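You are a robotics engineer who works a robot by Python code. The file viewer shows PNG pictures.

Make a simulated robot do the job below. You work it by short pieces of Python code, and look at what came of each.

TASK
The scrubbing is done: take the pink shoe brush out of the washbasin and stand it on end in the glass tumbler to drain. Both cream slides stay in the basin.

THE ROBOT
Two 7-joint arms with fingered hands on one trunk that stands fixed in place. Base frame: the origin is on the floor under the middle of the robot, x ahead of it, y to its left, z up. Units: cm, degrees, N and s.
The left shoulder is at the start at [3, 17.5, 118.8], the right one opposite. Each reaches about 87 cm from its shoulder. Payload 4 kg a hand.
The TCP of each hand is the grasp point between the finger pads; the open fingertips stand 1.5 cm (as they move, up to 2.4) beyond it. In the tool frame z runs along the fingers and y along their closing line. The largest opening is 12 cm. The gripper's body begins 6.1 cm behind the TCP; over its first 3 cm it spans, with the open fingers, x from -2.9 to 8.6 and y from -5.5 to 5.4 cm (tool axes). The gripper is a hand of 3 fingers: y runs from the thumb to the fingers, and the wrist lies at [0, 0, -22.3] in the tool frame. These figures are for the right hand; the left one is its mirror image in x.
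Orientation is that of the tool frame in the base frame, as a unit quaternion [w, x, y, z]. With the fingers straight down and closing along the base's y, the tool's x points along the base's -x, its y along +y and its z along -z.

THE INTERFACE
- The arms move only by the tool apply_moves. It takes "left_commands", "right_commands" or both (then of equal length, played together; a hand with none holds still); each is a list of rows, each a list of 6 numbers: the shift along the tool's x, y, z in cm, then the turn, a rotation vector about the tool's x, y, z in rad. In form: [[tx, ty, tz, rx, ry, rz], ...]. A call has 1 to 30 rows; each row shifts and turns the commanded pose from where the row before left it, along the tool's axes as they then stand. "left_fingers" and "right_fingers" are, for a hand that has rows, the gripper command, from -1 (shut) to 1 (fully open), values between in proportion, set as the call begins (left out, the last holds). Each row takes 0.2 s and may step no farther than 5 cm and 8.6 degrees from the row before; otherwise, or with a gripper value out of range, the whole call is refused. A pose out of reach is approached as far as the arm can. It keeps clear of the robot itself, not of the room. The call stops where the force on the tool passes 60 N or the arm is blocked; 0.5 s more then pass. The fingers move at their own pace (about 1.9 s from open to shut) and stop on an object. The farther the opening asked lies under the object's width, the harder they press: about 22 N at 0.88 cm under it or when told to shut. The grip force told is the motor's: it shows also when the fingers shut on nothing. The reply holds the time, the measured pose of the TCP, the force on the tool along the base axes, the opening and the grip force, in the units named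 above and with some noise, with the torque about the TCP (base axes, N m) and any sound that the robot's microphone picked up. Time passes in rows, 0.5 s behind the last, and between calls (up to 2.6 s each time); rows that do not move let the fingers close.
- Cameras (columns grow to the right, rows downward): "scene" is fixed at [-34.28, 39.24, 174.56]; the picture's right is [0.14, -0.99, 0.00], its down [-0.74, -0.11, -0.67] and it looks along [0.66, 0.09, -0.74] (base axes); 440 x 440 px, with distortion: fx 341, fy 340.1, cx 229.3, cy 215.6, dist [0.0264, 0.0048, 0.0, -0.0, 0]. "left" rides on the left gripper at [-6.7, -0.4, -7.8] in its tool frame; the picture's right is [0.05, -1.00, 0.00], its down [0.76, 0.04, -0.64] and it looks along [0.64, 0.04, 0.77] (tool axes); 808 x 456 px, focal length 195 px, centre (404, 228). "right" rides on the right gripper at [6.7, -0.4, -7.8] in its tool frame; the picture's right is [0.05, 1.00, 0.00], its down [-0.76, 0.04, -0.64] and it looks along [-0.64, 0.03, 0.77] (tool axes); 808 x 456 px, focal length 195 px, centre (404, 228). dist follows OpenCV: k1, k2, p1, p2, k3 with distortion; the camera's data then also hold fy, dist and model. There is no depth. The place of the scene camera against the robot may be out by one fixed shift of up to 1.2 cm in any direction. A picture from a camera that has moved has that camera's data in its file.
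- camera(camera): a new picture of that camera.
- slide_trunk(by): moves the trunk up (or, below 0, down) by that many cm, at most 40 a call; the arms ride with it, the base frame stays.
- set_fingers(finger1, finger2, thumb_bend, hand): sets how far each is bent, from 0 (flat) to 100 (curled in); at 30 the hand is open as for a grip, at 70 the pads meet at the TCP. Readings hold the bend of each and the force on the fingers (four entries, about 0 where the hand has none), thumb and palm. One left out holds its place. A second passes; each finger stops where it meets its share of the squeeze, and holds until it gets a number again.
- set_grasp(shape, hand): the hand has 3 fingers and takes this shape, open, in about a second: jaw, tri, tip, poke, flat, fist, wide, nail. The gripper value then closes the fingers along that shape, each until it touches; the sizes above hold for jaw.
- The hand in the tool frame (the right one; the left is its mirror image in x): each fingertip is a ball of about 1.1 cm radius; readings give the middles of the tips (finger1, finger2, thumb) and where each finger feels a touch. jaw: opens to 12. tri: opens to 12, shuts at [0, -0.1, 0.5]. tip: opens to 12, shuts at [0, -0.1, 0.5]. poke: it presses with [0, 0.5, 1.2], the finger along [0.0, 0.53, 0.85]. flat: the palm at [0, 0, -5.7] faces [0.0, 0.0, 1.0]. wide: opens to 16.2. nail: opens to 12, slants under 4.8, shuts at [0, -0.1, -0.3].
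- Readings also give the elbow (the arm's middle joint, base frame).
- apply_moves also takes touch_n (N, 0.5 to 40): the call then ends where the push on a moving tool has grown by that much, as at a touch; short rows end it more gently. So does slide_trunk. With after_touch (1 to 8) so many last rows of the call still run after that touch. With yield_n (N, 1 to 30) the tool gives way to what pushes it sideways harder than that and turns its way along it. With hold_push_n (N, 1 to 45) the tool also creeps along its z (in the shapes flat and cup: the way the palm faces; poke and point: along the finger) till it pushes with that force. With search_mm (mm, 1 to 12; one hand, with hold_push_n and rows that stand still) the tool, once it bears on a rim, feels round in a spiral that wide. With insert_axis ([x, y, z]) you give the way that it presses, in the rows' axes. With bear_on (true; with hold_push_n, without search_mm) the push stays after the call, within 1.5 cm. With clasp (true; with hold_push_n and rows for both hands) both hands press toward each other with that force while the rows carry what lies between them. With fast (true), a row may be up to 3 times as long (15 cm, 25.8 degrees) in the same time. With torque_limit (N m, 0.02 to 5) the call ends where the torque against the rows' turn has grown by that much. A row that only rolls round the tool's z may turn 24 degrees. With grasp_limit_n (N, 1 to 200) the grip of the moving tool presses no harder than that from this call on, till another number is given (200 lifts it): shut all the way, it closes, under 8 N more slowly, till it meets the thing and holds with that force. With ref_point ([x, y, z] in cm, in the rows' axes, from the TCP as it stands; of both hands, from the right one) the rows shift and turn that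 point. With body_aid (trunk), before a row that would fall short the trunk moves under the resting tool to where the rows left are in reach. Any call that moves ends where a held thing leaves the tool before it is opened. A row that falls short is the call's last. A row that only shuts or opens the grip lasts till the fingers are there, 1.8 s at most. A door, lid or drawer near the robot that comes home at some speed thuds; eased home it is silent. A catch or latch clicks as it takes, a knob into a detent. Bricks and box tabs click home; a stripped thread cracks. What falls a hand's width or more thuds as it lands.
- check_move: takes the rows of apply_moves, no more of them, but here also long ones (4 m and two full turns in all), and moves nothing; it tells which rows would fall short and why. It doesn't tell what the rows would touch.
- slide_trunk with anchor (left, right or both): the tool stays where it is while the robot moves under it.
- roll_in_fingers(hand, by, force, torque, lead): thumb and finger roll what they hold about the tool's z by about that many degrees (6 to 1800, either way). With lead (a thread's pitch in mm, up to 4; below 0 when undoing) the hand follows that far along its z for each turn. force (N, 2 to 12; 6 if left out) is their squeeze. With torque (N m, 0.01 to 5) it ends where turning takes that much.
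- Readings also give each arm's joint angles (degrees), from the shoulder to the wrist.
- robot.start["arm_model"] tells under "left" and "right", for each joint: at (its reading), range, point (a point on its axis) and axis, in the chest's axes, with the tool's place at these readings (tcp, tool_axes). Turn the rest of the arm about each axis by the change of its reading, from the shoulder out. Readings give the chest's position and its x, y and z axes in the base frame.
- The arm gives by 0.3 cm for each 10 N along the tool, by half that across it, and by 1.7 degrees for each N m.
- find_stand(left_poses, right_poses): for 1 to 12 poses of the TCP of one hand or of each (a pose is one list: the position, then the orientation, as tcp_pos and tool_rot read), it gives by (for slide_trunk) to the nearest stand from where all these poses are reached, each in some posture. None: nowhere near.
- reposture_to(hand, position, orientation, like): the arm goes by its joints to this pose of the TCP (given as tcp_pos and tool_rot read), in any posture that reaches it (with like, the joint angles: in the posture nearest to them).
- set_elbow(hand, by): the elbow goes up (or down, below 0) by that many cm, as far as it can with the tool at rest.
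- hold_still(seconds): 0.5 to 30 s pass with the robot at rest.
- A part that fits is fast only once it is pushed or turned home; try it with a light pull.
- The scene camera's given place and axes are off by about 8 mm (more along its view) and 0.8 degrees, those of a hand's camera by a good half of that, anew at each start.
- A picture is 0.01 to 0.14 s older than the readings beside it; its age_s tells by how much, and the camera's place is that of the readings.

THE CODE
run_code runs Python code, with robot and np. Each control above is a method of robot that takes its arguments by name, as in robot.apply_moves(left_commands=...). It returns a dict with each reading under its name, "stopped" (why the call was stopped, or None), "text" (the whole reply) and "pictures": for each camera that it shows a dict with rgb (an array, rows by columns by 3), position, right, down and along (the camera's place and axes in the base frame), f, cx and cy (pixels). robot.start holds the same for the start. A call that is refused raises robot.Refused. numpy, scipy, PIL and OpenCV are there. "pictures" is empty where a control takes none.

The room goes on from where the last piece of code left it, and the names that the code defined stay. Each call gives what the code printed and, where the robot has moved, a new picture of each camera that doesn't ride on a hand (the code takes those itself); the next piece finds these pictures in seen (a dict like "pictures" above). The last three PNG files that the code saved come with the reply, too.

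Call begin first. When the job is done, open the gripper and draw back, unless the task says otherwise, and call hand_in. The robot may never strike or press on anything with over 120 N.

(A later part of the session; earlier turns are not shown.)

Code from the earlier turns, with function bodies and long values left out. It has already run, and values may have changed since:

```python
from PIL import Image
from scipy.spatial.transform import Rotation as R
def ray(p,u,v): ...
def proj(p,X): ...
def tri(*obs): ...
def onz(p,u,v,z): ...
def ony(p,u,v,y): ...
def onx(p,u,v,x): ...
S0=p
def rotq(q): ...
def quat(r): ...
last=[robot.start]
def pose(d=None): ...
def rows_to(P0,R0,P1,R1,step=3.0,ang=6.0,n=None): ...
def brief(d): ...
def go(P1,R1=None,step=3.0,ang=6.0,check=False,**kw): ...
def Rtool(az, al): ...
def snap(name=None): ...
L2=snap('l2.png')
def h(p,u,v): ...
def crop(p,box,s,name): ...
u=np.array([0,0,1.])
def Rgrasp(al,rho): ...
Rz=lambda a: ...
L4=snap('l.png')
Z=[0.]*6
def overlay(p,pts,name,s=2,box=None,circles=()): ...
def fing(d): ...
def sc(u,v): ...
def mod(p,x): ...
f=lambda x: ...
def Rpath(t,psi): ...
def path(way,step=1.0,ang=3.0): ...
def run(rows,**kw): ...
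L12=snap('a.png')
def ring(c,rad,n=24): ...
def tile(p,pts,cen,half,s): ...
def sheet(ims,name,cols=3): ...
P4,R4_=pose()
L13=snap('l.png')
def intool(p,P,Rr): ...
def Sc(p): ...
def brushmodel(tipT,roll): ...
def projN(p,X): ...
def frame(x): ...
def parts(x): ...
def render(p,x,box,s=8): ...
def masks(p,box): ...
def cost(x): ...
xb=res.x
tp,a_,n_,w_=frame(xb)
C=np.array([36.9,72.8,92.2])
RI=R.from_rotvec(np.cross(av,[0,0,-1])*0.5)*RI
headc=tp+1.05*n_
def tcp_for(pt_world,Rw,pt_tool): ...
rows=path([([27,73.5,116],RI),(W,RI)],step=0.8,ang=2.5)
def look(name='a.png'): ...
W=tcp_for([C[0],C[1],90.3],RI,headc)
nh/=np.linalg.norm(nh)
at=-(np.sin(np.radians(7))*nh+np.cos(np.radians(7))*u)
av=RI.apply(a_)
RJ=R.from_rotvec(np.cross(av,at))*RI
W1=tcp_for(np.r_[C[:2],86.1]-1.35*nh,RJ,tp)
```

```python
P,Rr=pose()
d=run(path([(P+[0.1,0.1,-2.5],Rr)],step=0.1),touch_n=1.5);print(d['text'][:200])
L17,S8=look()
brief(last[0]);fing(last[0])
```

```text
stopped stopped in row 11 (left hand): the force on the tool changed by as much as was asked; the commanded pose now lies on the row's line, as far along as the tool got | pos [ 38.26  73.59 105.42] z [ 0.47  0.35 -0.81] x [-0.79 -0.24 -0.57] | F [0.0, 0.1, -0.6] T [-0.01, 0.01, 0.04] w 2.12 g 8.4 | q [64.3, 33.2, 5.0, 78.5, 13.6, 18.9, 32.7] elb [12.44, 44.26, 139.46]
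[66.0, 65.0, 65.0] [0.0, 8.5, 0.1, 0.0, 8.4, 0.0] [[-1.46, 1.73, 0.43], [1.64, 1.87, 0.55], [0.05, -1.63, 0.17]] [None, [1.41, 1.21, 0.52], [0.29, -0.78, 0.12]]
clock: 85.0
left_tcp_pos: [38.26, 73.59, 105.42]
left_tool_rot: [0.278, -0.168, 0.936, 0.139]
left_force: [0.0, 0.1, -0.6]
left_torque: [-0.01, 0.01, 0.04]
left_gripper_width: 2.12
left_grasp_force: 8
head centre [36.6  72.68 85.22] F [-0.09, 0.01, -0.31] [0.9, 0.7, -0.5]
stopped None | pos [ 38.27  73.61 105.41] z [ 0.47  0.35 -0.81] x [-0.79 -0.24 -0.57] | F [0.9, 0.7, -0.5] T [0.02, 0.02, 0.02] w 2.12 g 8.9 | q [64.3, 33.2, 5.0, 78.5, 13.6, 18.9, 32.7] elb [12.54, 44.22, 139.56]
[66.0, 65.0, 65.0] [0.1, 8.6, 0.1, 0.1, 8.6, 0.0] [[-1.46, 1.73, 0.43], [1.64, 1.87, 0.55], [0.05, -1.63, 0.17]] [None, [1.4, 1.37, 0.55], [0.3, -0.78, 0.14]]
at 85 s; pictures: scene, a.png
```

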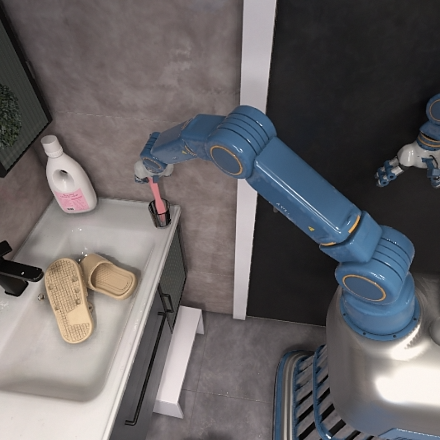

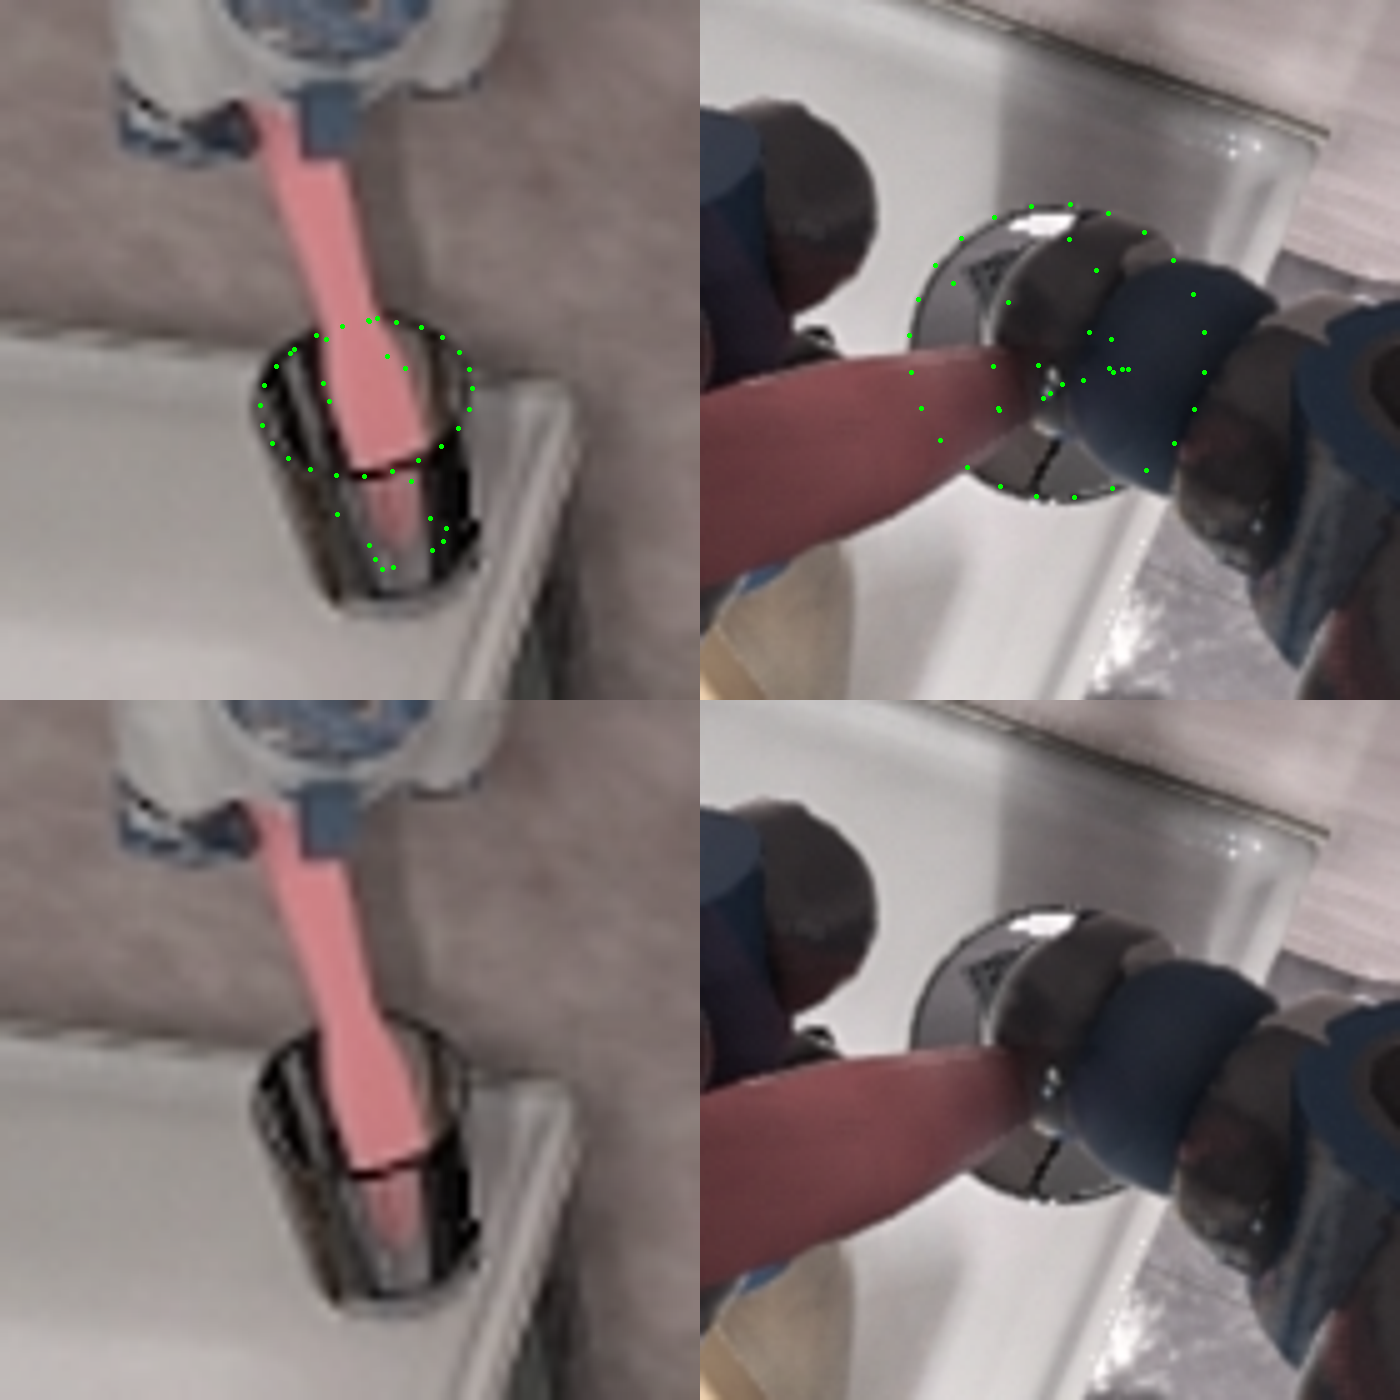

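```python
for k in range(4):
    P,Rr=pose()
    d=robot.apply_moves(left_commands=[list(Rr.inv().apply([0,0,-0.15]))+[0,0,0]]+[Z]*5);last[0]=d
    print(d['left_tcp_pos'],d.get('left_mean force'),d['left_finger forces'],d['left_fingertips'])
    if d['left_mean force'][2]>0.8:break
L18,S9=look()
```

```text
[38.36, 73.5, 105.33] [-0.26, -0.2, 1.01] [0.0, 8.5, 0.0, 0.0, 8.7, 0.0] [[-1.46, 1.73, 0.43], [1.55, 1.81, 0.5], [0.05, -1.63, 0.17]]
head centre [36.69 72.57 85.14] F [0.1, 0.09, 0.58] [-0.3, -0.4, 0.7]
at 87 s; pictures: scene, a.png
```

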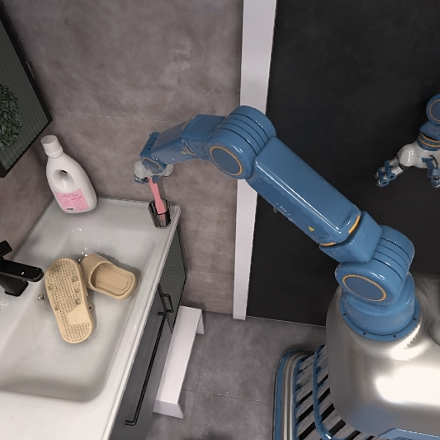

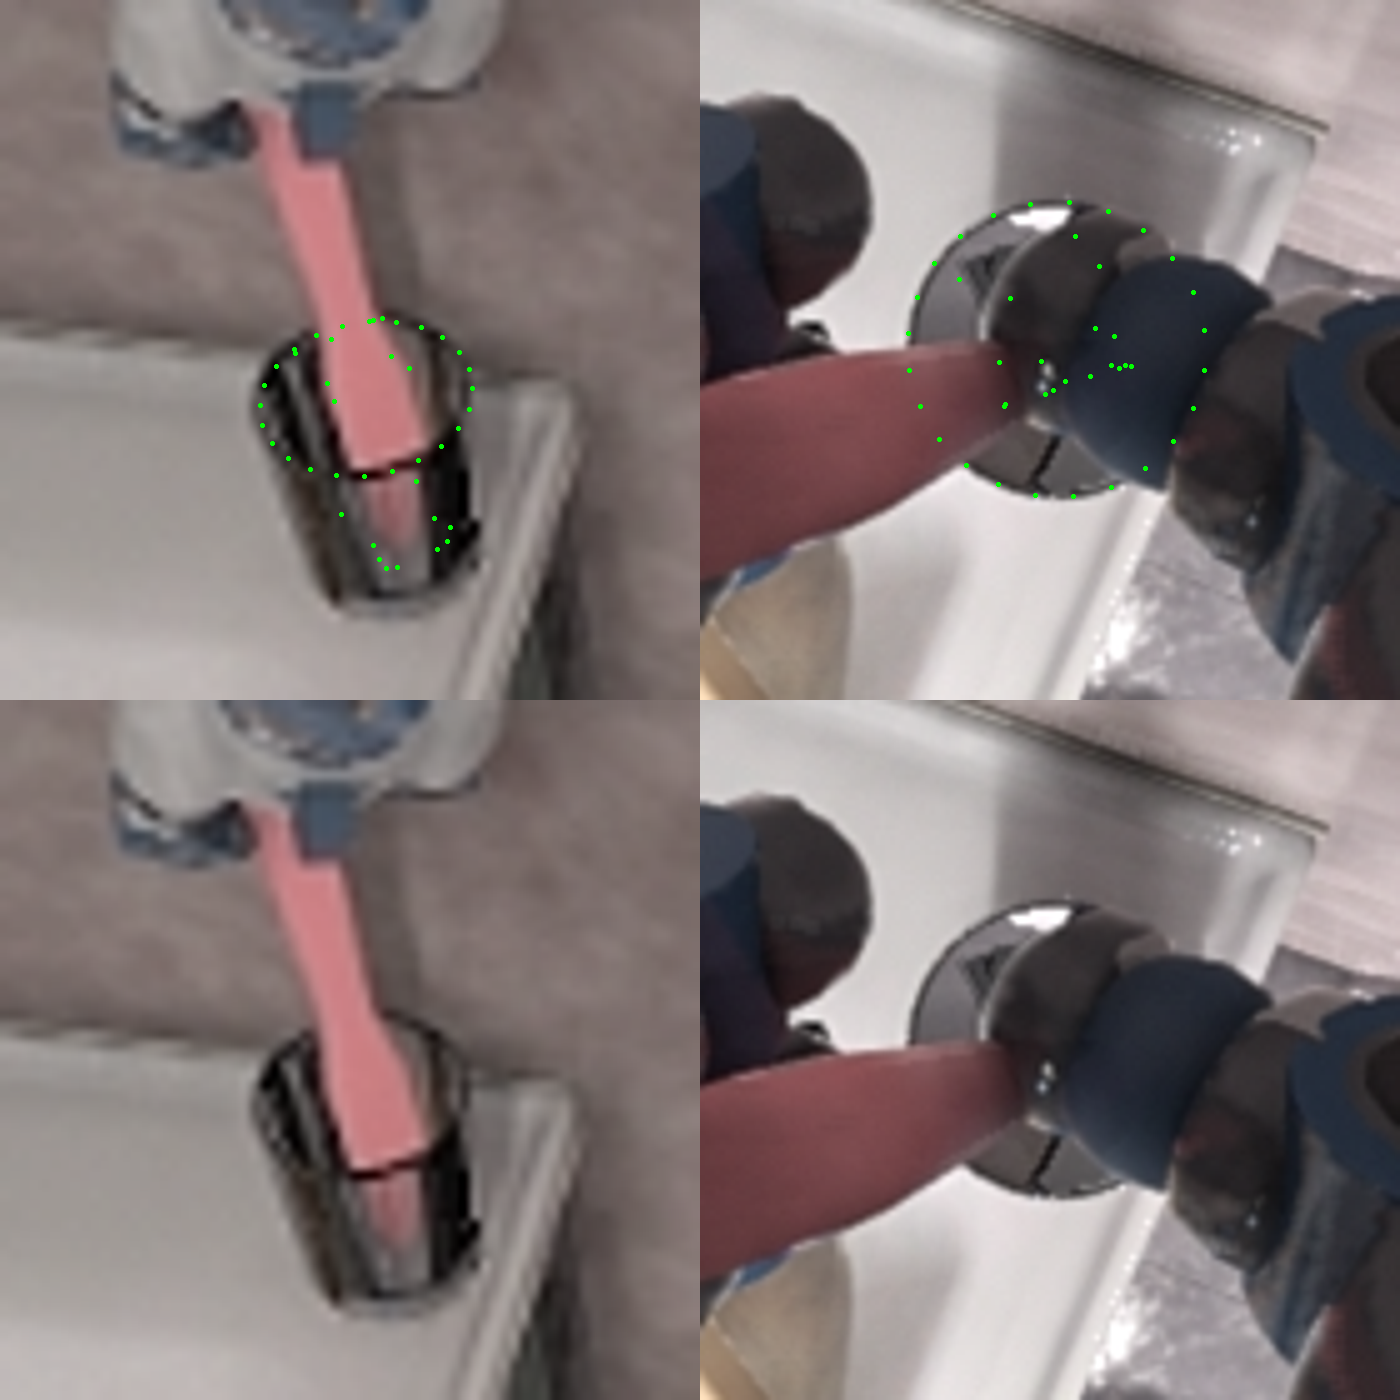

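```python
P,Rr=pose()
d=run(path([(P+1.1*nh+[0,0,-0.03],Rr)],step=0.15)+[Z]*3);print(d.get('left_mean force'))
snap('l.png')
for v in (-0.55,-0.42,-0.25):
    d=robot.apply_moves(left_commands=[Z]*4,left_fingers=v);last[0]=d;print(v,d['left_gripper_width'],d['left_finger forces'],[l for l in d['text'].split('\n') if 'sound' in l])
L19,S10=look();snap('b.png')
```

```text
stopped None | pos [ 39.2   74.15 105.26] z [ 0.47  0.35 -0.81] x [-0.79 -0.24 -0.57] | F [-0.1, 0.1, 1.2] T [-0.01, 0.04, 0.02] w 2.13 g 9.1 | q [62.9, 34.9, 3.7, 75.1, 13.1, 20.5, 33.9] elb [13.0, 44.68, 139.12]
[66.0, 65.0, 65.0] [0.1, 9.2, 0.0, 0.0, 9.2, 0.0] [[-1.46, 1.73, 0.43], [1.55, 1.81, 0.5], [0.05, -1.63, 0.17]] [None, [1.39, 1.27, 0.5], [0.36, -0.84, 0.07]]
[0.04, 0.07, 1.17]
-0.55 2.67 [0.0, 0.1, 0.1, 0.1, 0.0, 0.1] []
-0.42 3.46 [0.0, 0.0, 0.0, 0.0, 0.1, 0.0] []
-0.25 4.43 [0.0, 0.0, 0.0, 0.0, 0.0, 0.1] []
head centre [37.46 73.2  85.04] F [0.12, 0.12, -0.09] [0.2, -0.4, -0.6]
at 95 s; pictures: scene, l.png, a.png, b.png
```

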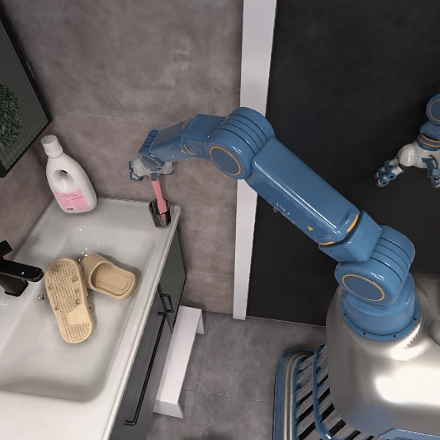

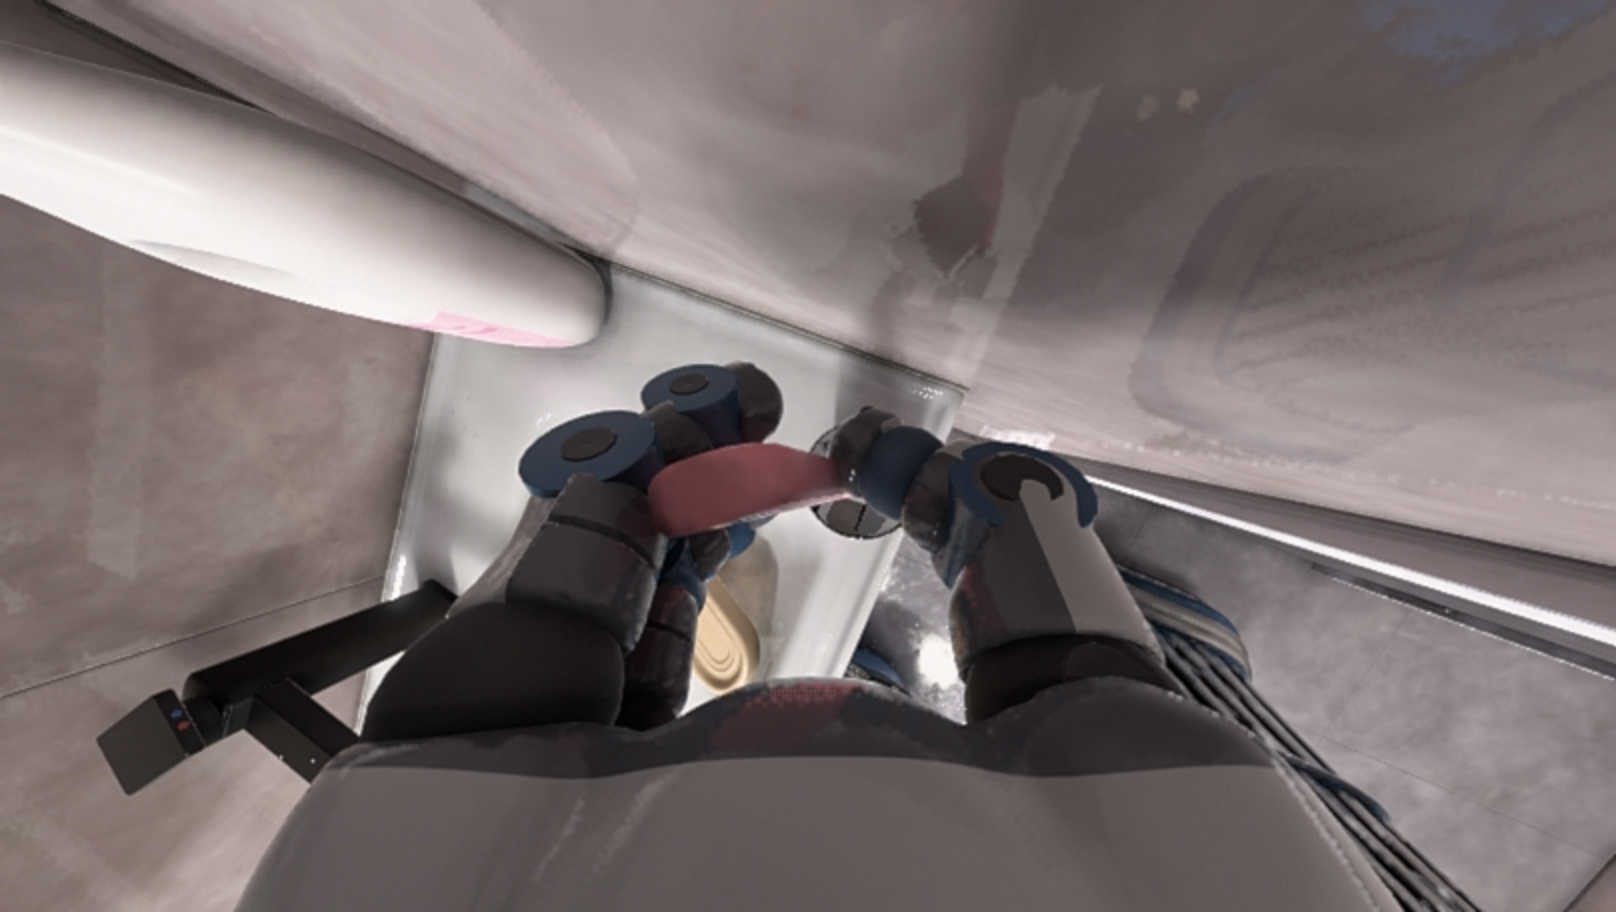

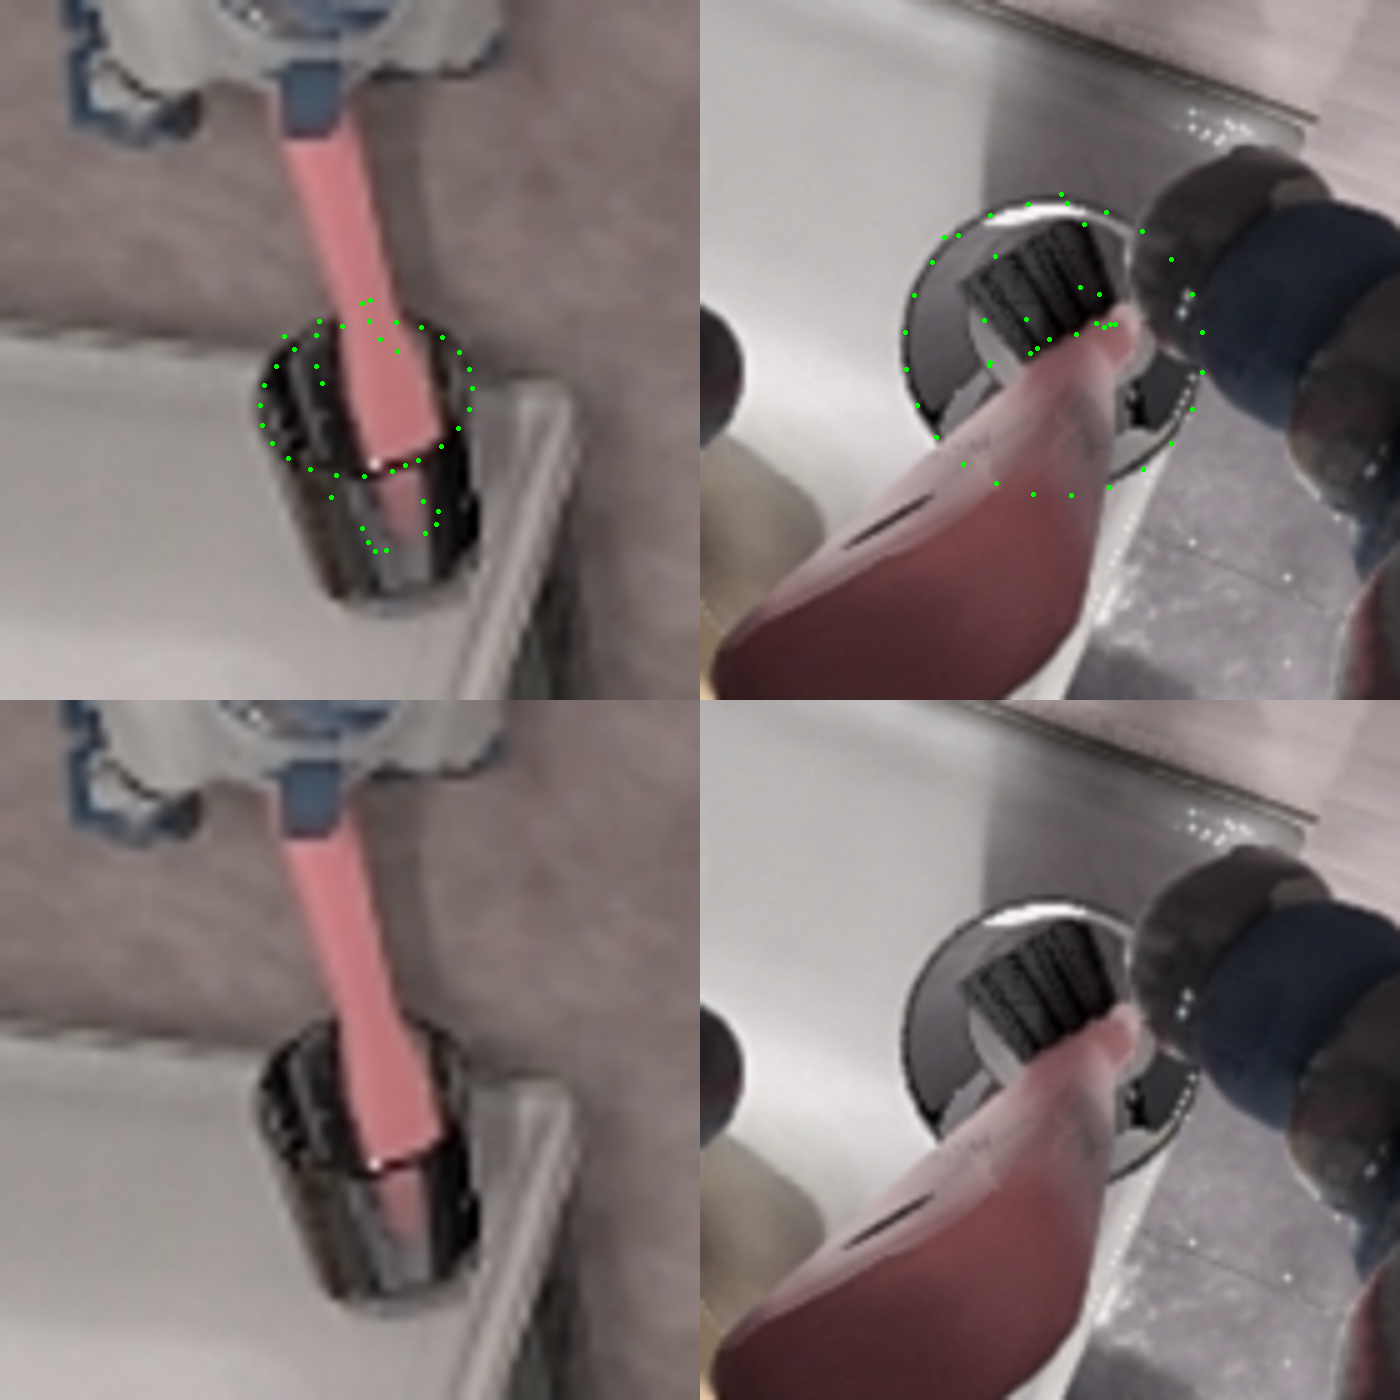

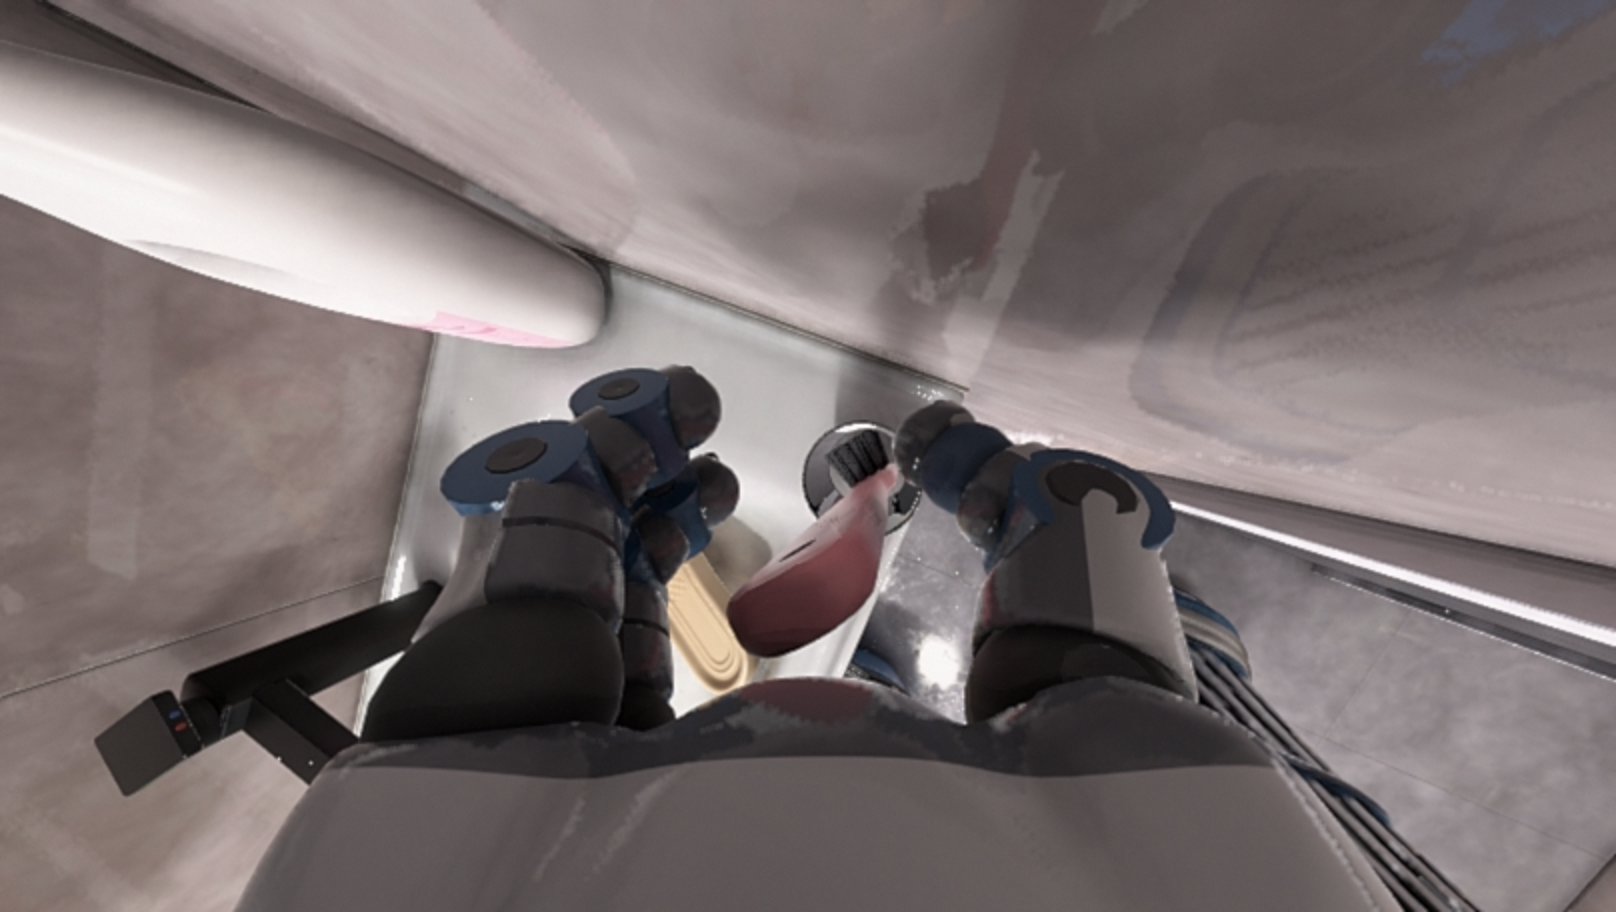

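```python
d=robot.apply_moves(left_commands=[Z]*5,left_fingers=0.2);last[0]=d
P,Rr=pose();zt=Rr.apply([0,0,1])
d=run(path([(P-3*zt,Rr)],step=0.4)+[Z]*2);snap('a.png')
d=run(path([(P-12*zt,Rr)],step=0.8)+[Z]*2);print([l for l in d['text'].split('\n') if 'sound' in l])
L20=snap('b.png')
```

```text
stopped None | pos [ 37.58  73.11 107.76] z [ 0.47  0.35 -0.81] x [-0.79 -0.24 -0.56] | F [0.6, 0.0, -0.1] T [0.01, -0.02, -0.01] w 7.11 g 0.1 | q [64.1, 29.6, 4.5, 80.5, 13.8, 20.4, 33.0] elb [11.99, 43.07, 141.42]
[46.0, 46.0, 46.0] [0.0, 0.0, 0.1, 0.0, 0.1, 0.0] [[-1.56, 4.54, 0.54], [1.51, 4.66, 0.52], [0.03, -4.75, 0.34]] None
stopped None | pos [ 33.47  69.76 114.8 ] z [ 0.47  0.35 -0.81] x [-0.79 -0.24 -0.57] | F [-0.1, -0.2, 0.5] T [-0.03, 0.02, 0.01] w 7.11 g 0.0 | q [66.3, 15.8, 5.1, 91.1, 15.6, 24.0, 31.5] elb [8.26, 39.06, 146.94]
[46.0, 46.0, 46.0] [0.1, 0.1, 0.0, 0.1, 0.0, 0.0] [[-1.56, 4.54, 0.54], [1.51, 4.66, 0.52], [0.03, -4.75, 0.34]] None
[]
at 102 s; pictures: scene, a.png, b.png
```

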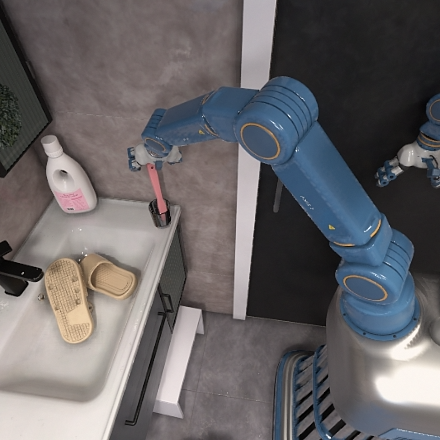

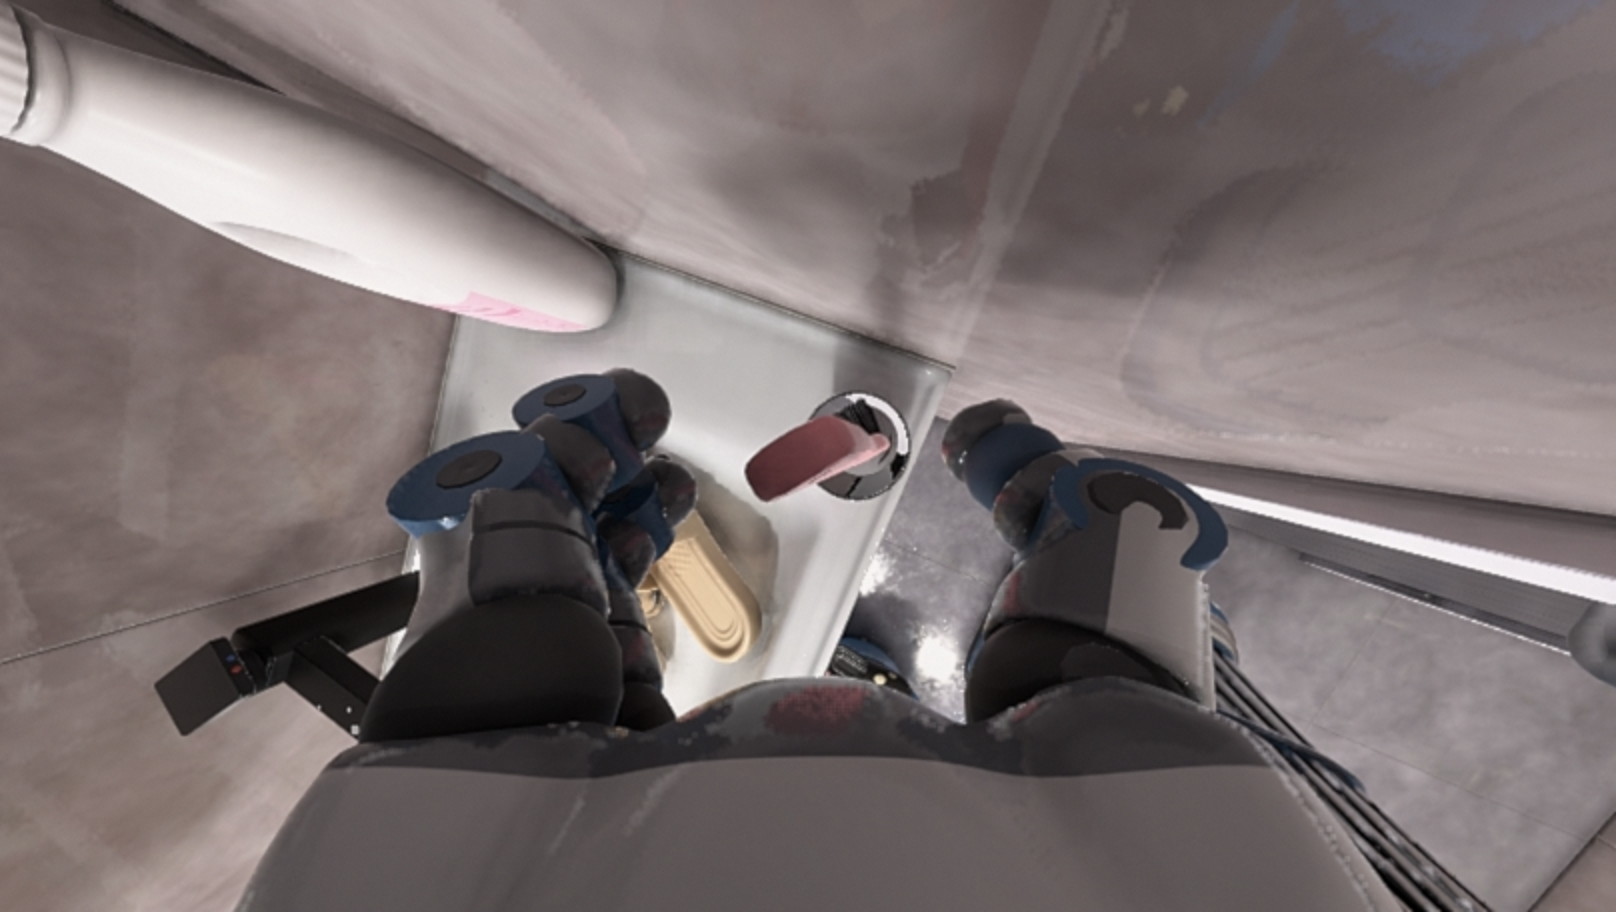

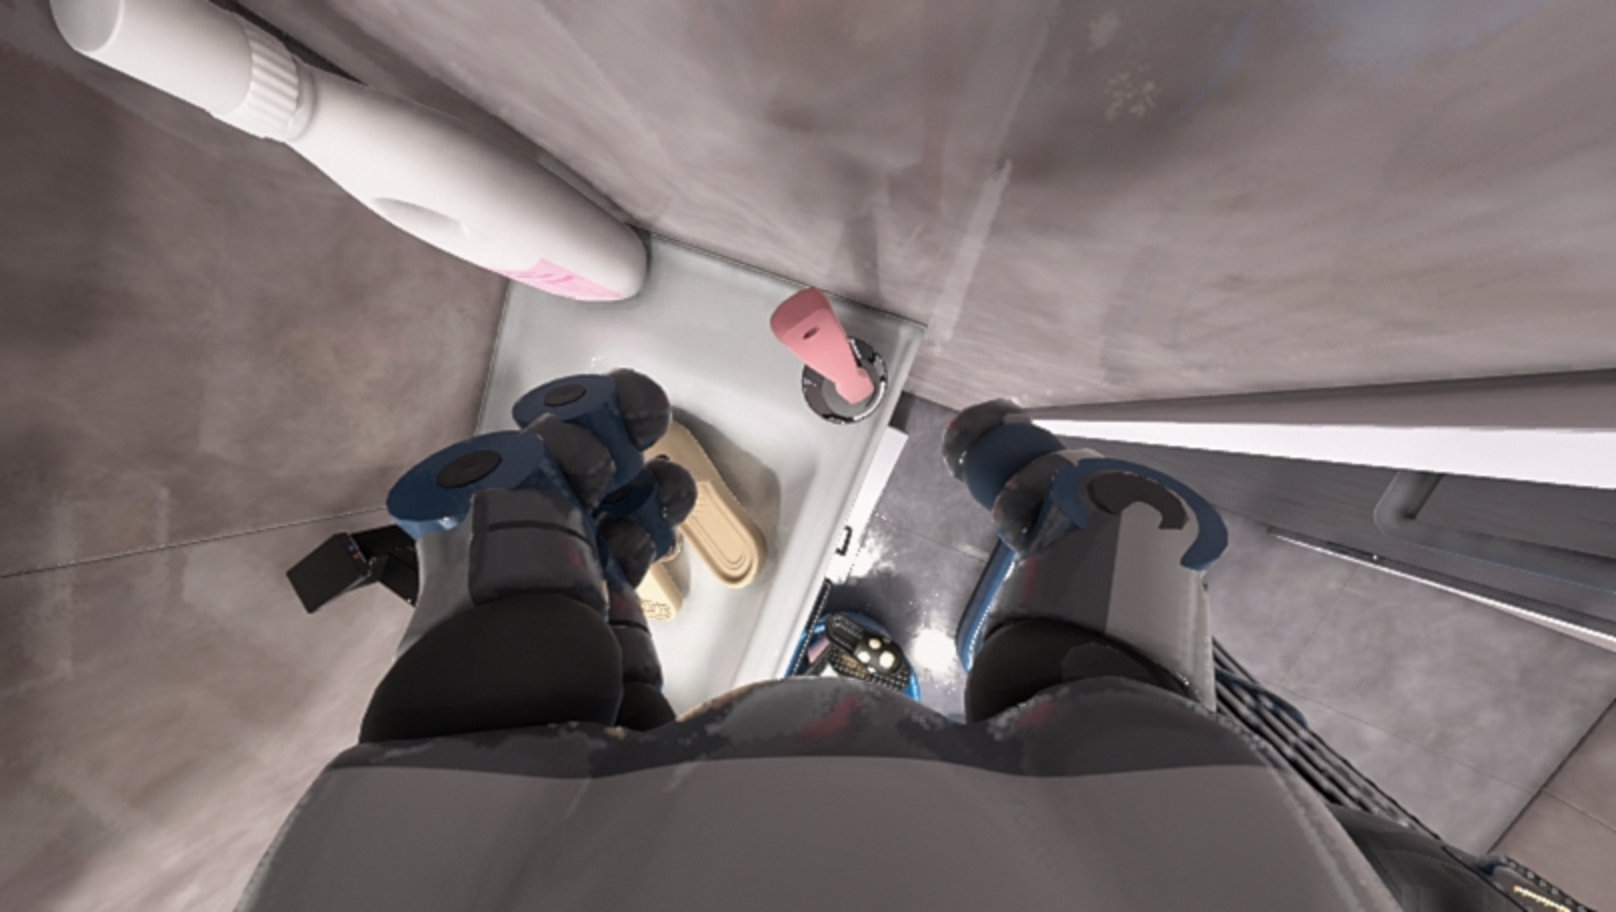

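```python
P,Rr=pose()
rows=path([([28,62,118],Rr),([24,50,115],Rtool(35,20))],step=1.5,ang=3);print(robot.check_move(left_commands=rows)['text'])
d=run(rows)
d=robot.apply_moves(left_commands=[Z]*5,left_fingers=1);last[0]=d
d=robot.hold_still(seconds=6);last[0]=d;brief(d);print([l for l in d['text'].split('\n') if 'sound' in l])
SF=robot.camera(camera='scene')['pictures']['scene'];LF=snap('l.png')
bx=(0,125,200,365)
ims=[Image.fromarray(p_['rgb']).crop(bx).resize((800,960),Image.BICUBIC) for p_ in(S0,SF)];sheet(ims,'a.png',2)
```

```text
every row is in reach
left fingertips at the last pose, as now bent (base frame): [[22.7, 54.9, 115.0], [20.4, 53.3, 114.0], [26.9, 46.3, 114.7]]
stopped None | pos [ 24.07  50.03 114.98] z [ 0.28  0.2  -0.94] x [-0.77 -0.53 -0.34] | F [0.6, -0.1, -0.3] T [-0.01, 0.0, 0.0] w 7.11 g 0.1 | q [74.9, -11.5, 16.6, 127.7, 2.5, 27.9, 62.4] elb [3.06, 25.71, 154.34]
[46.0, 46.0, 46.0] [0.0, 0.0, 0.0, 0.0, 0.0, 0.0] [[-1.56, 4.54, 0.54], [1.51, 4.66, 0.52], [0.03, -4.75, 0.34]] None
stopped None | pos [ 24.04  50.1  114.82] z [ 0.28  0.2  -0.94] x [-0.77 -0.53 -0.34] | F [0.1, -0.2, 0.0] T [0.0, -0.01, -0.02] w 11.93 g 0.1 | q [74.9, -11.4, 16.5, 127.6, 2.5, 27.9, 62.3] elb [3.43, 25.96, 154.2]
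[]
at 113 s; pictures: scene, l.png, a.png
```

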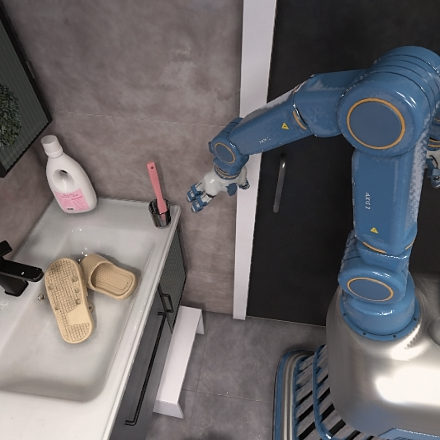

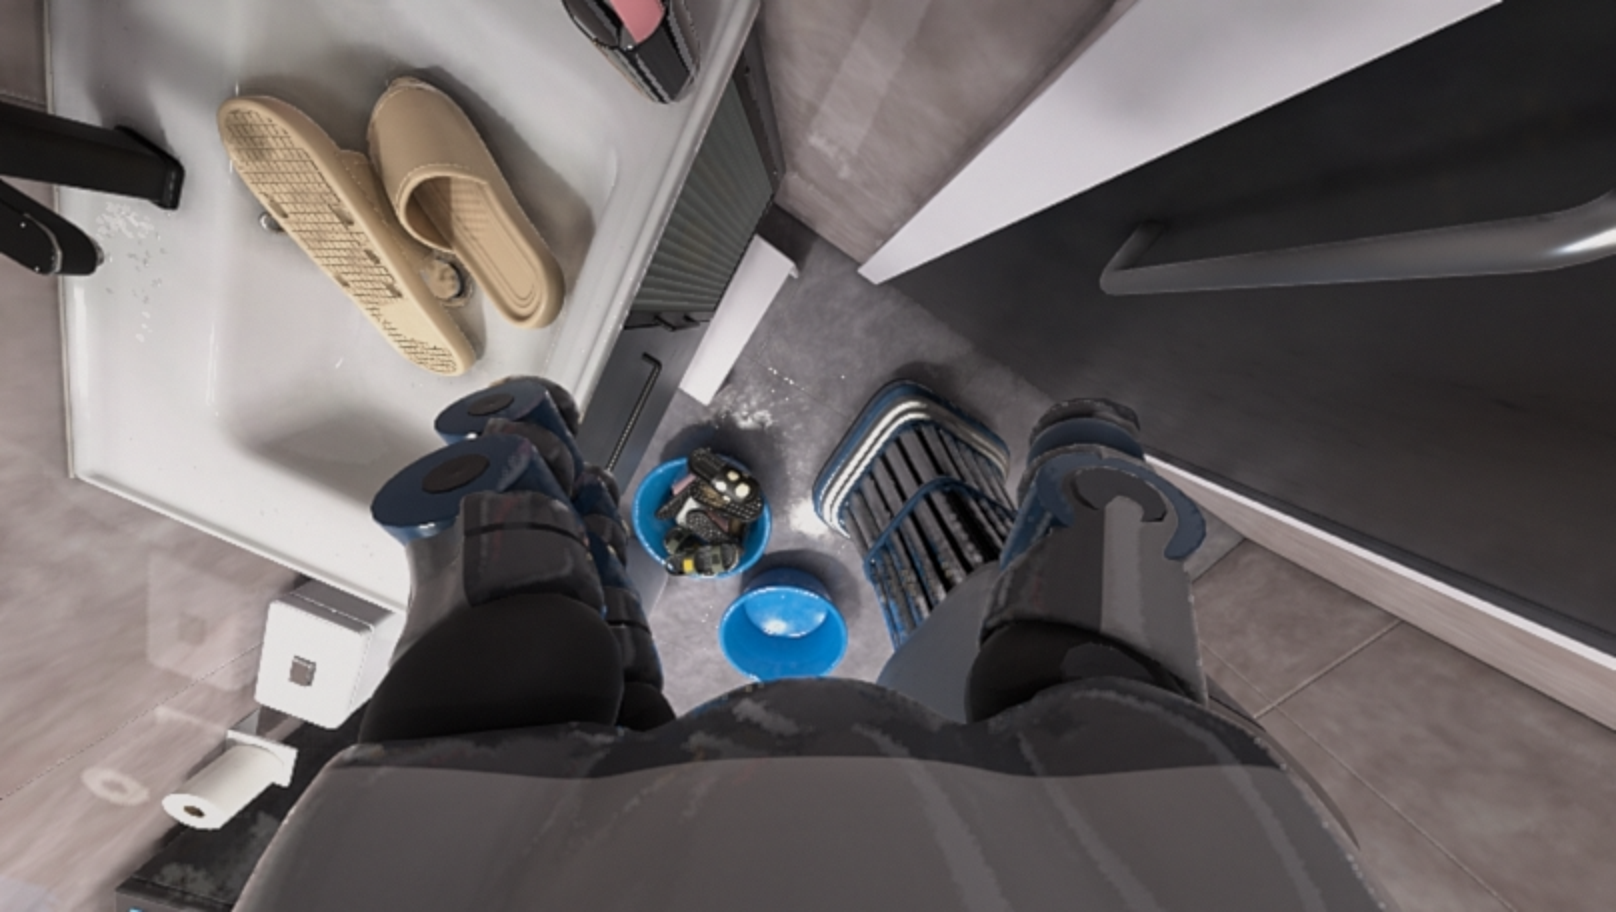

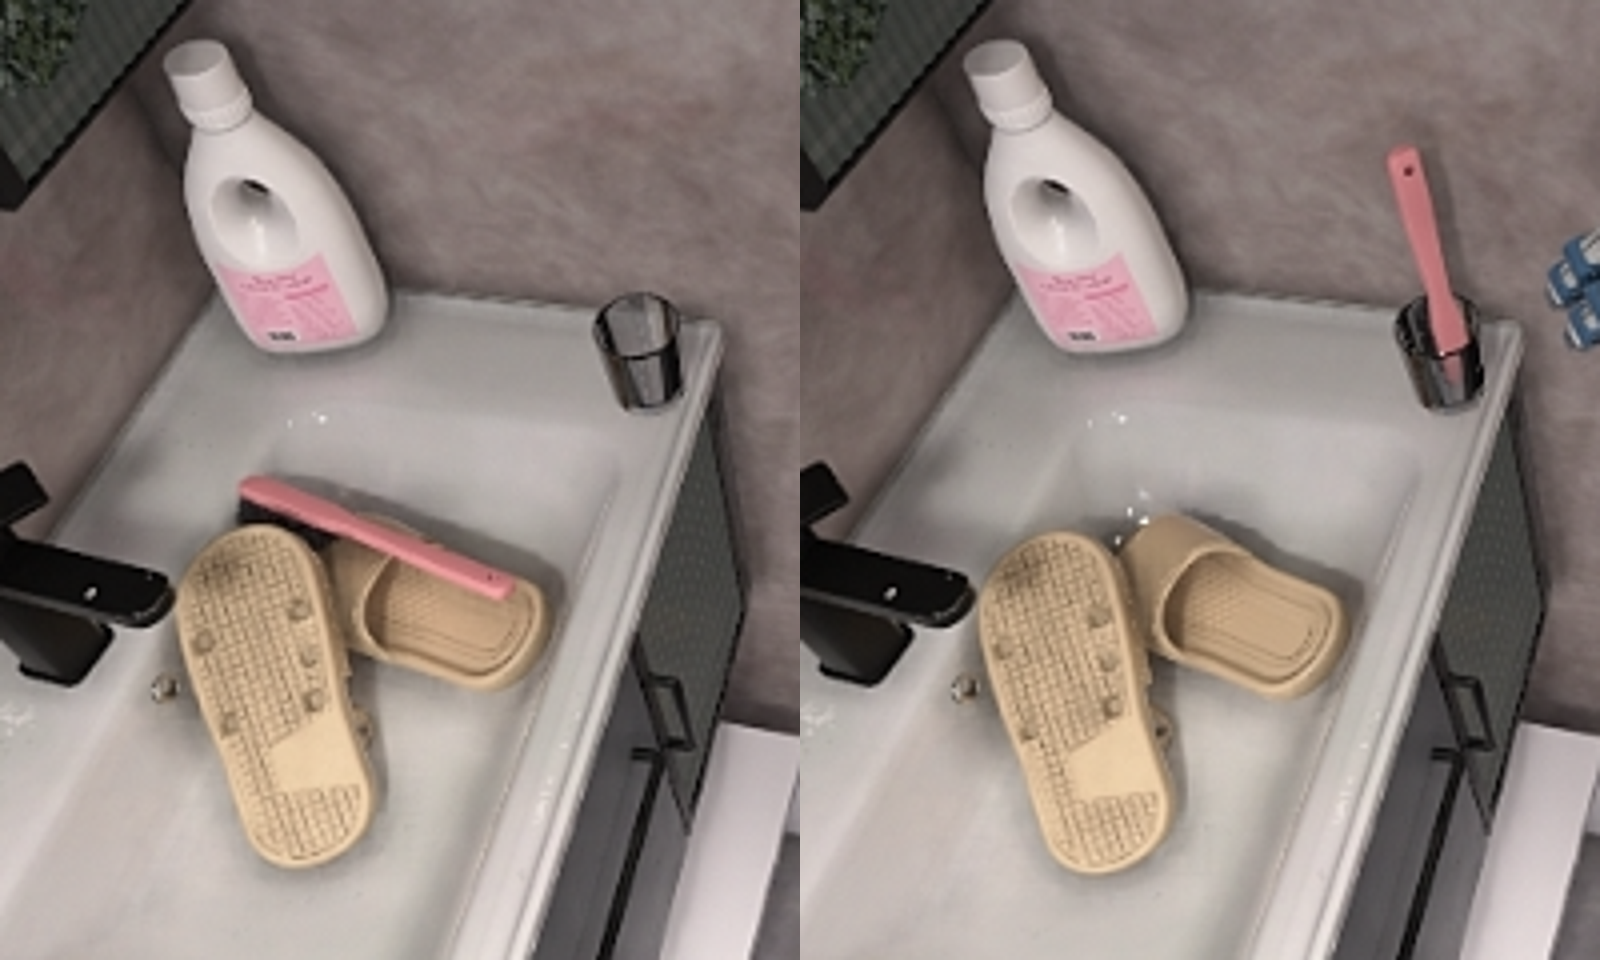

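Request:
hand_in()

```text
Handed in.
```

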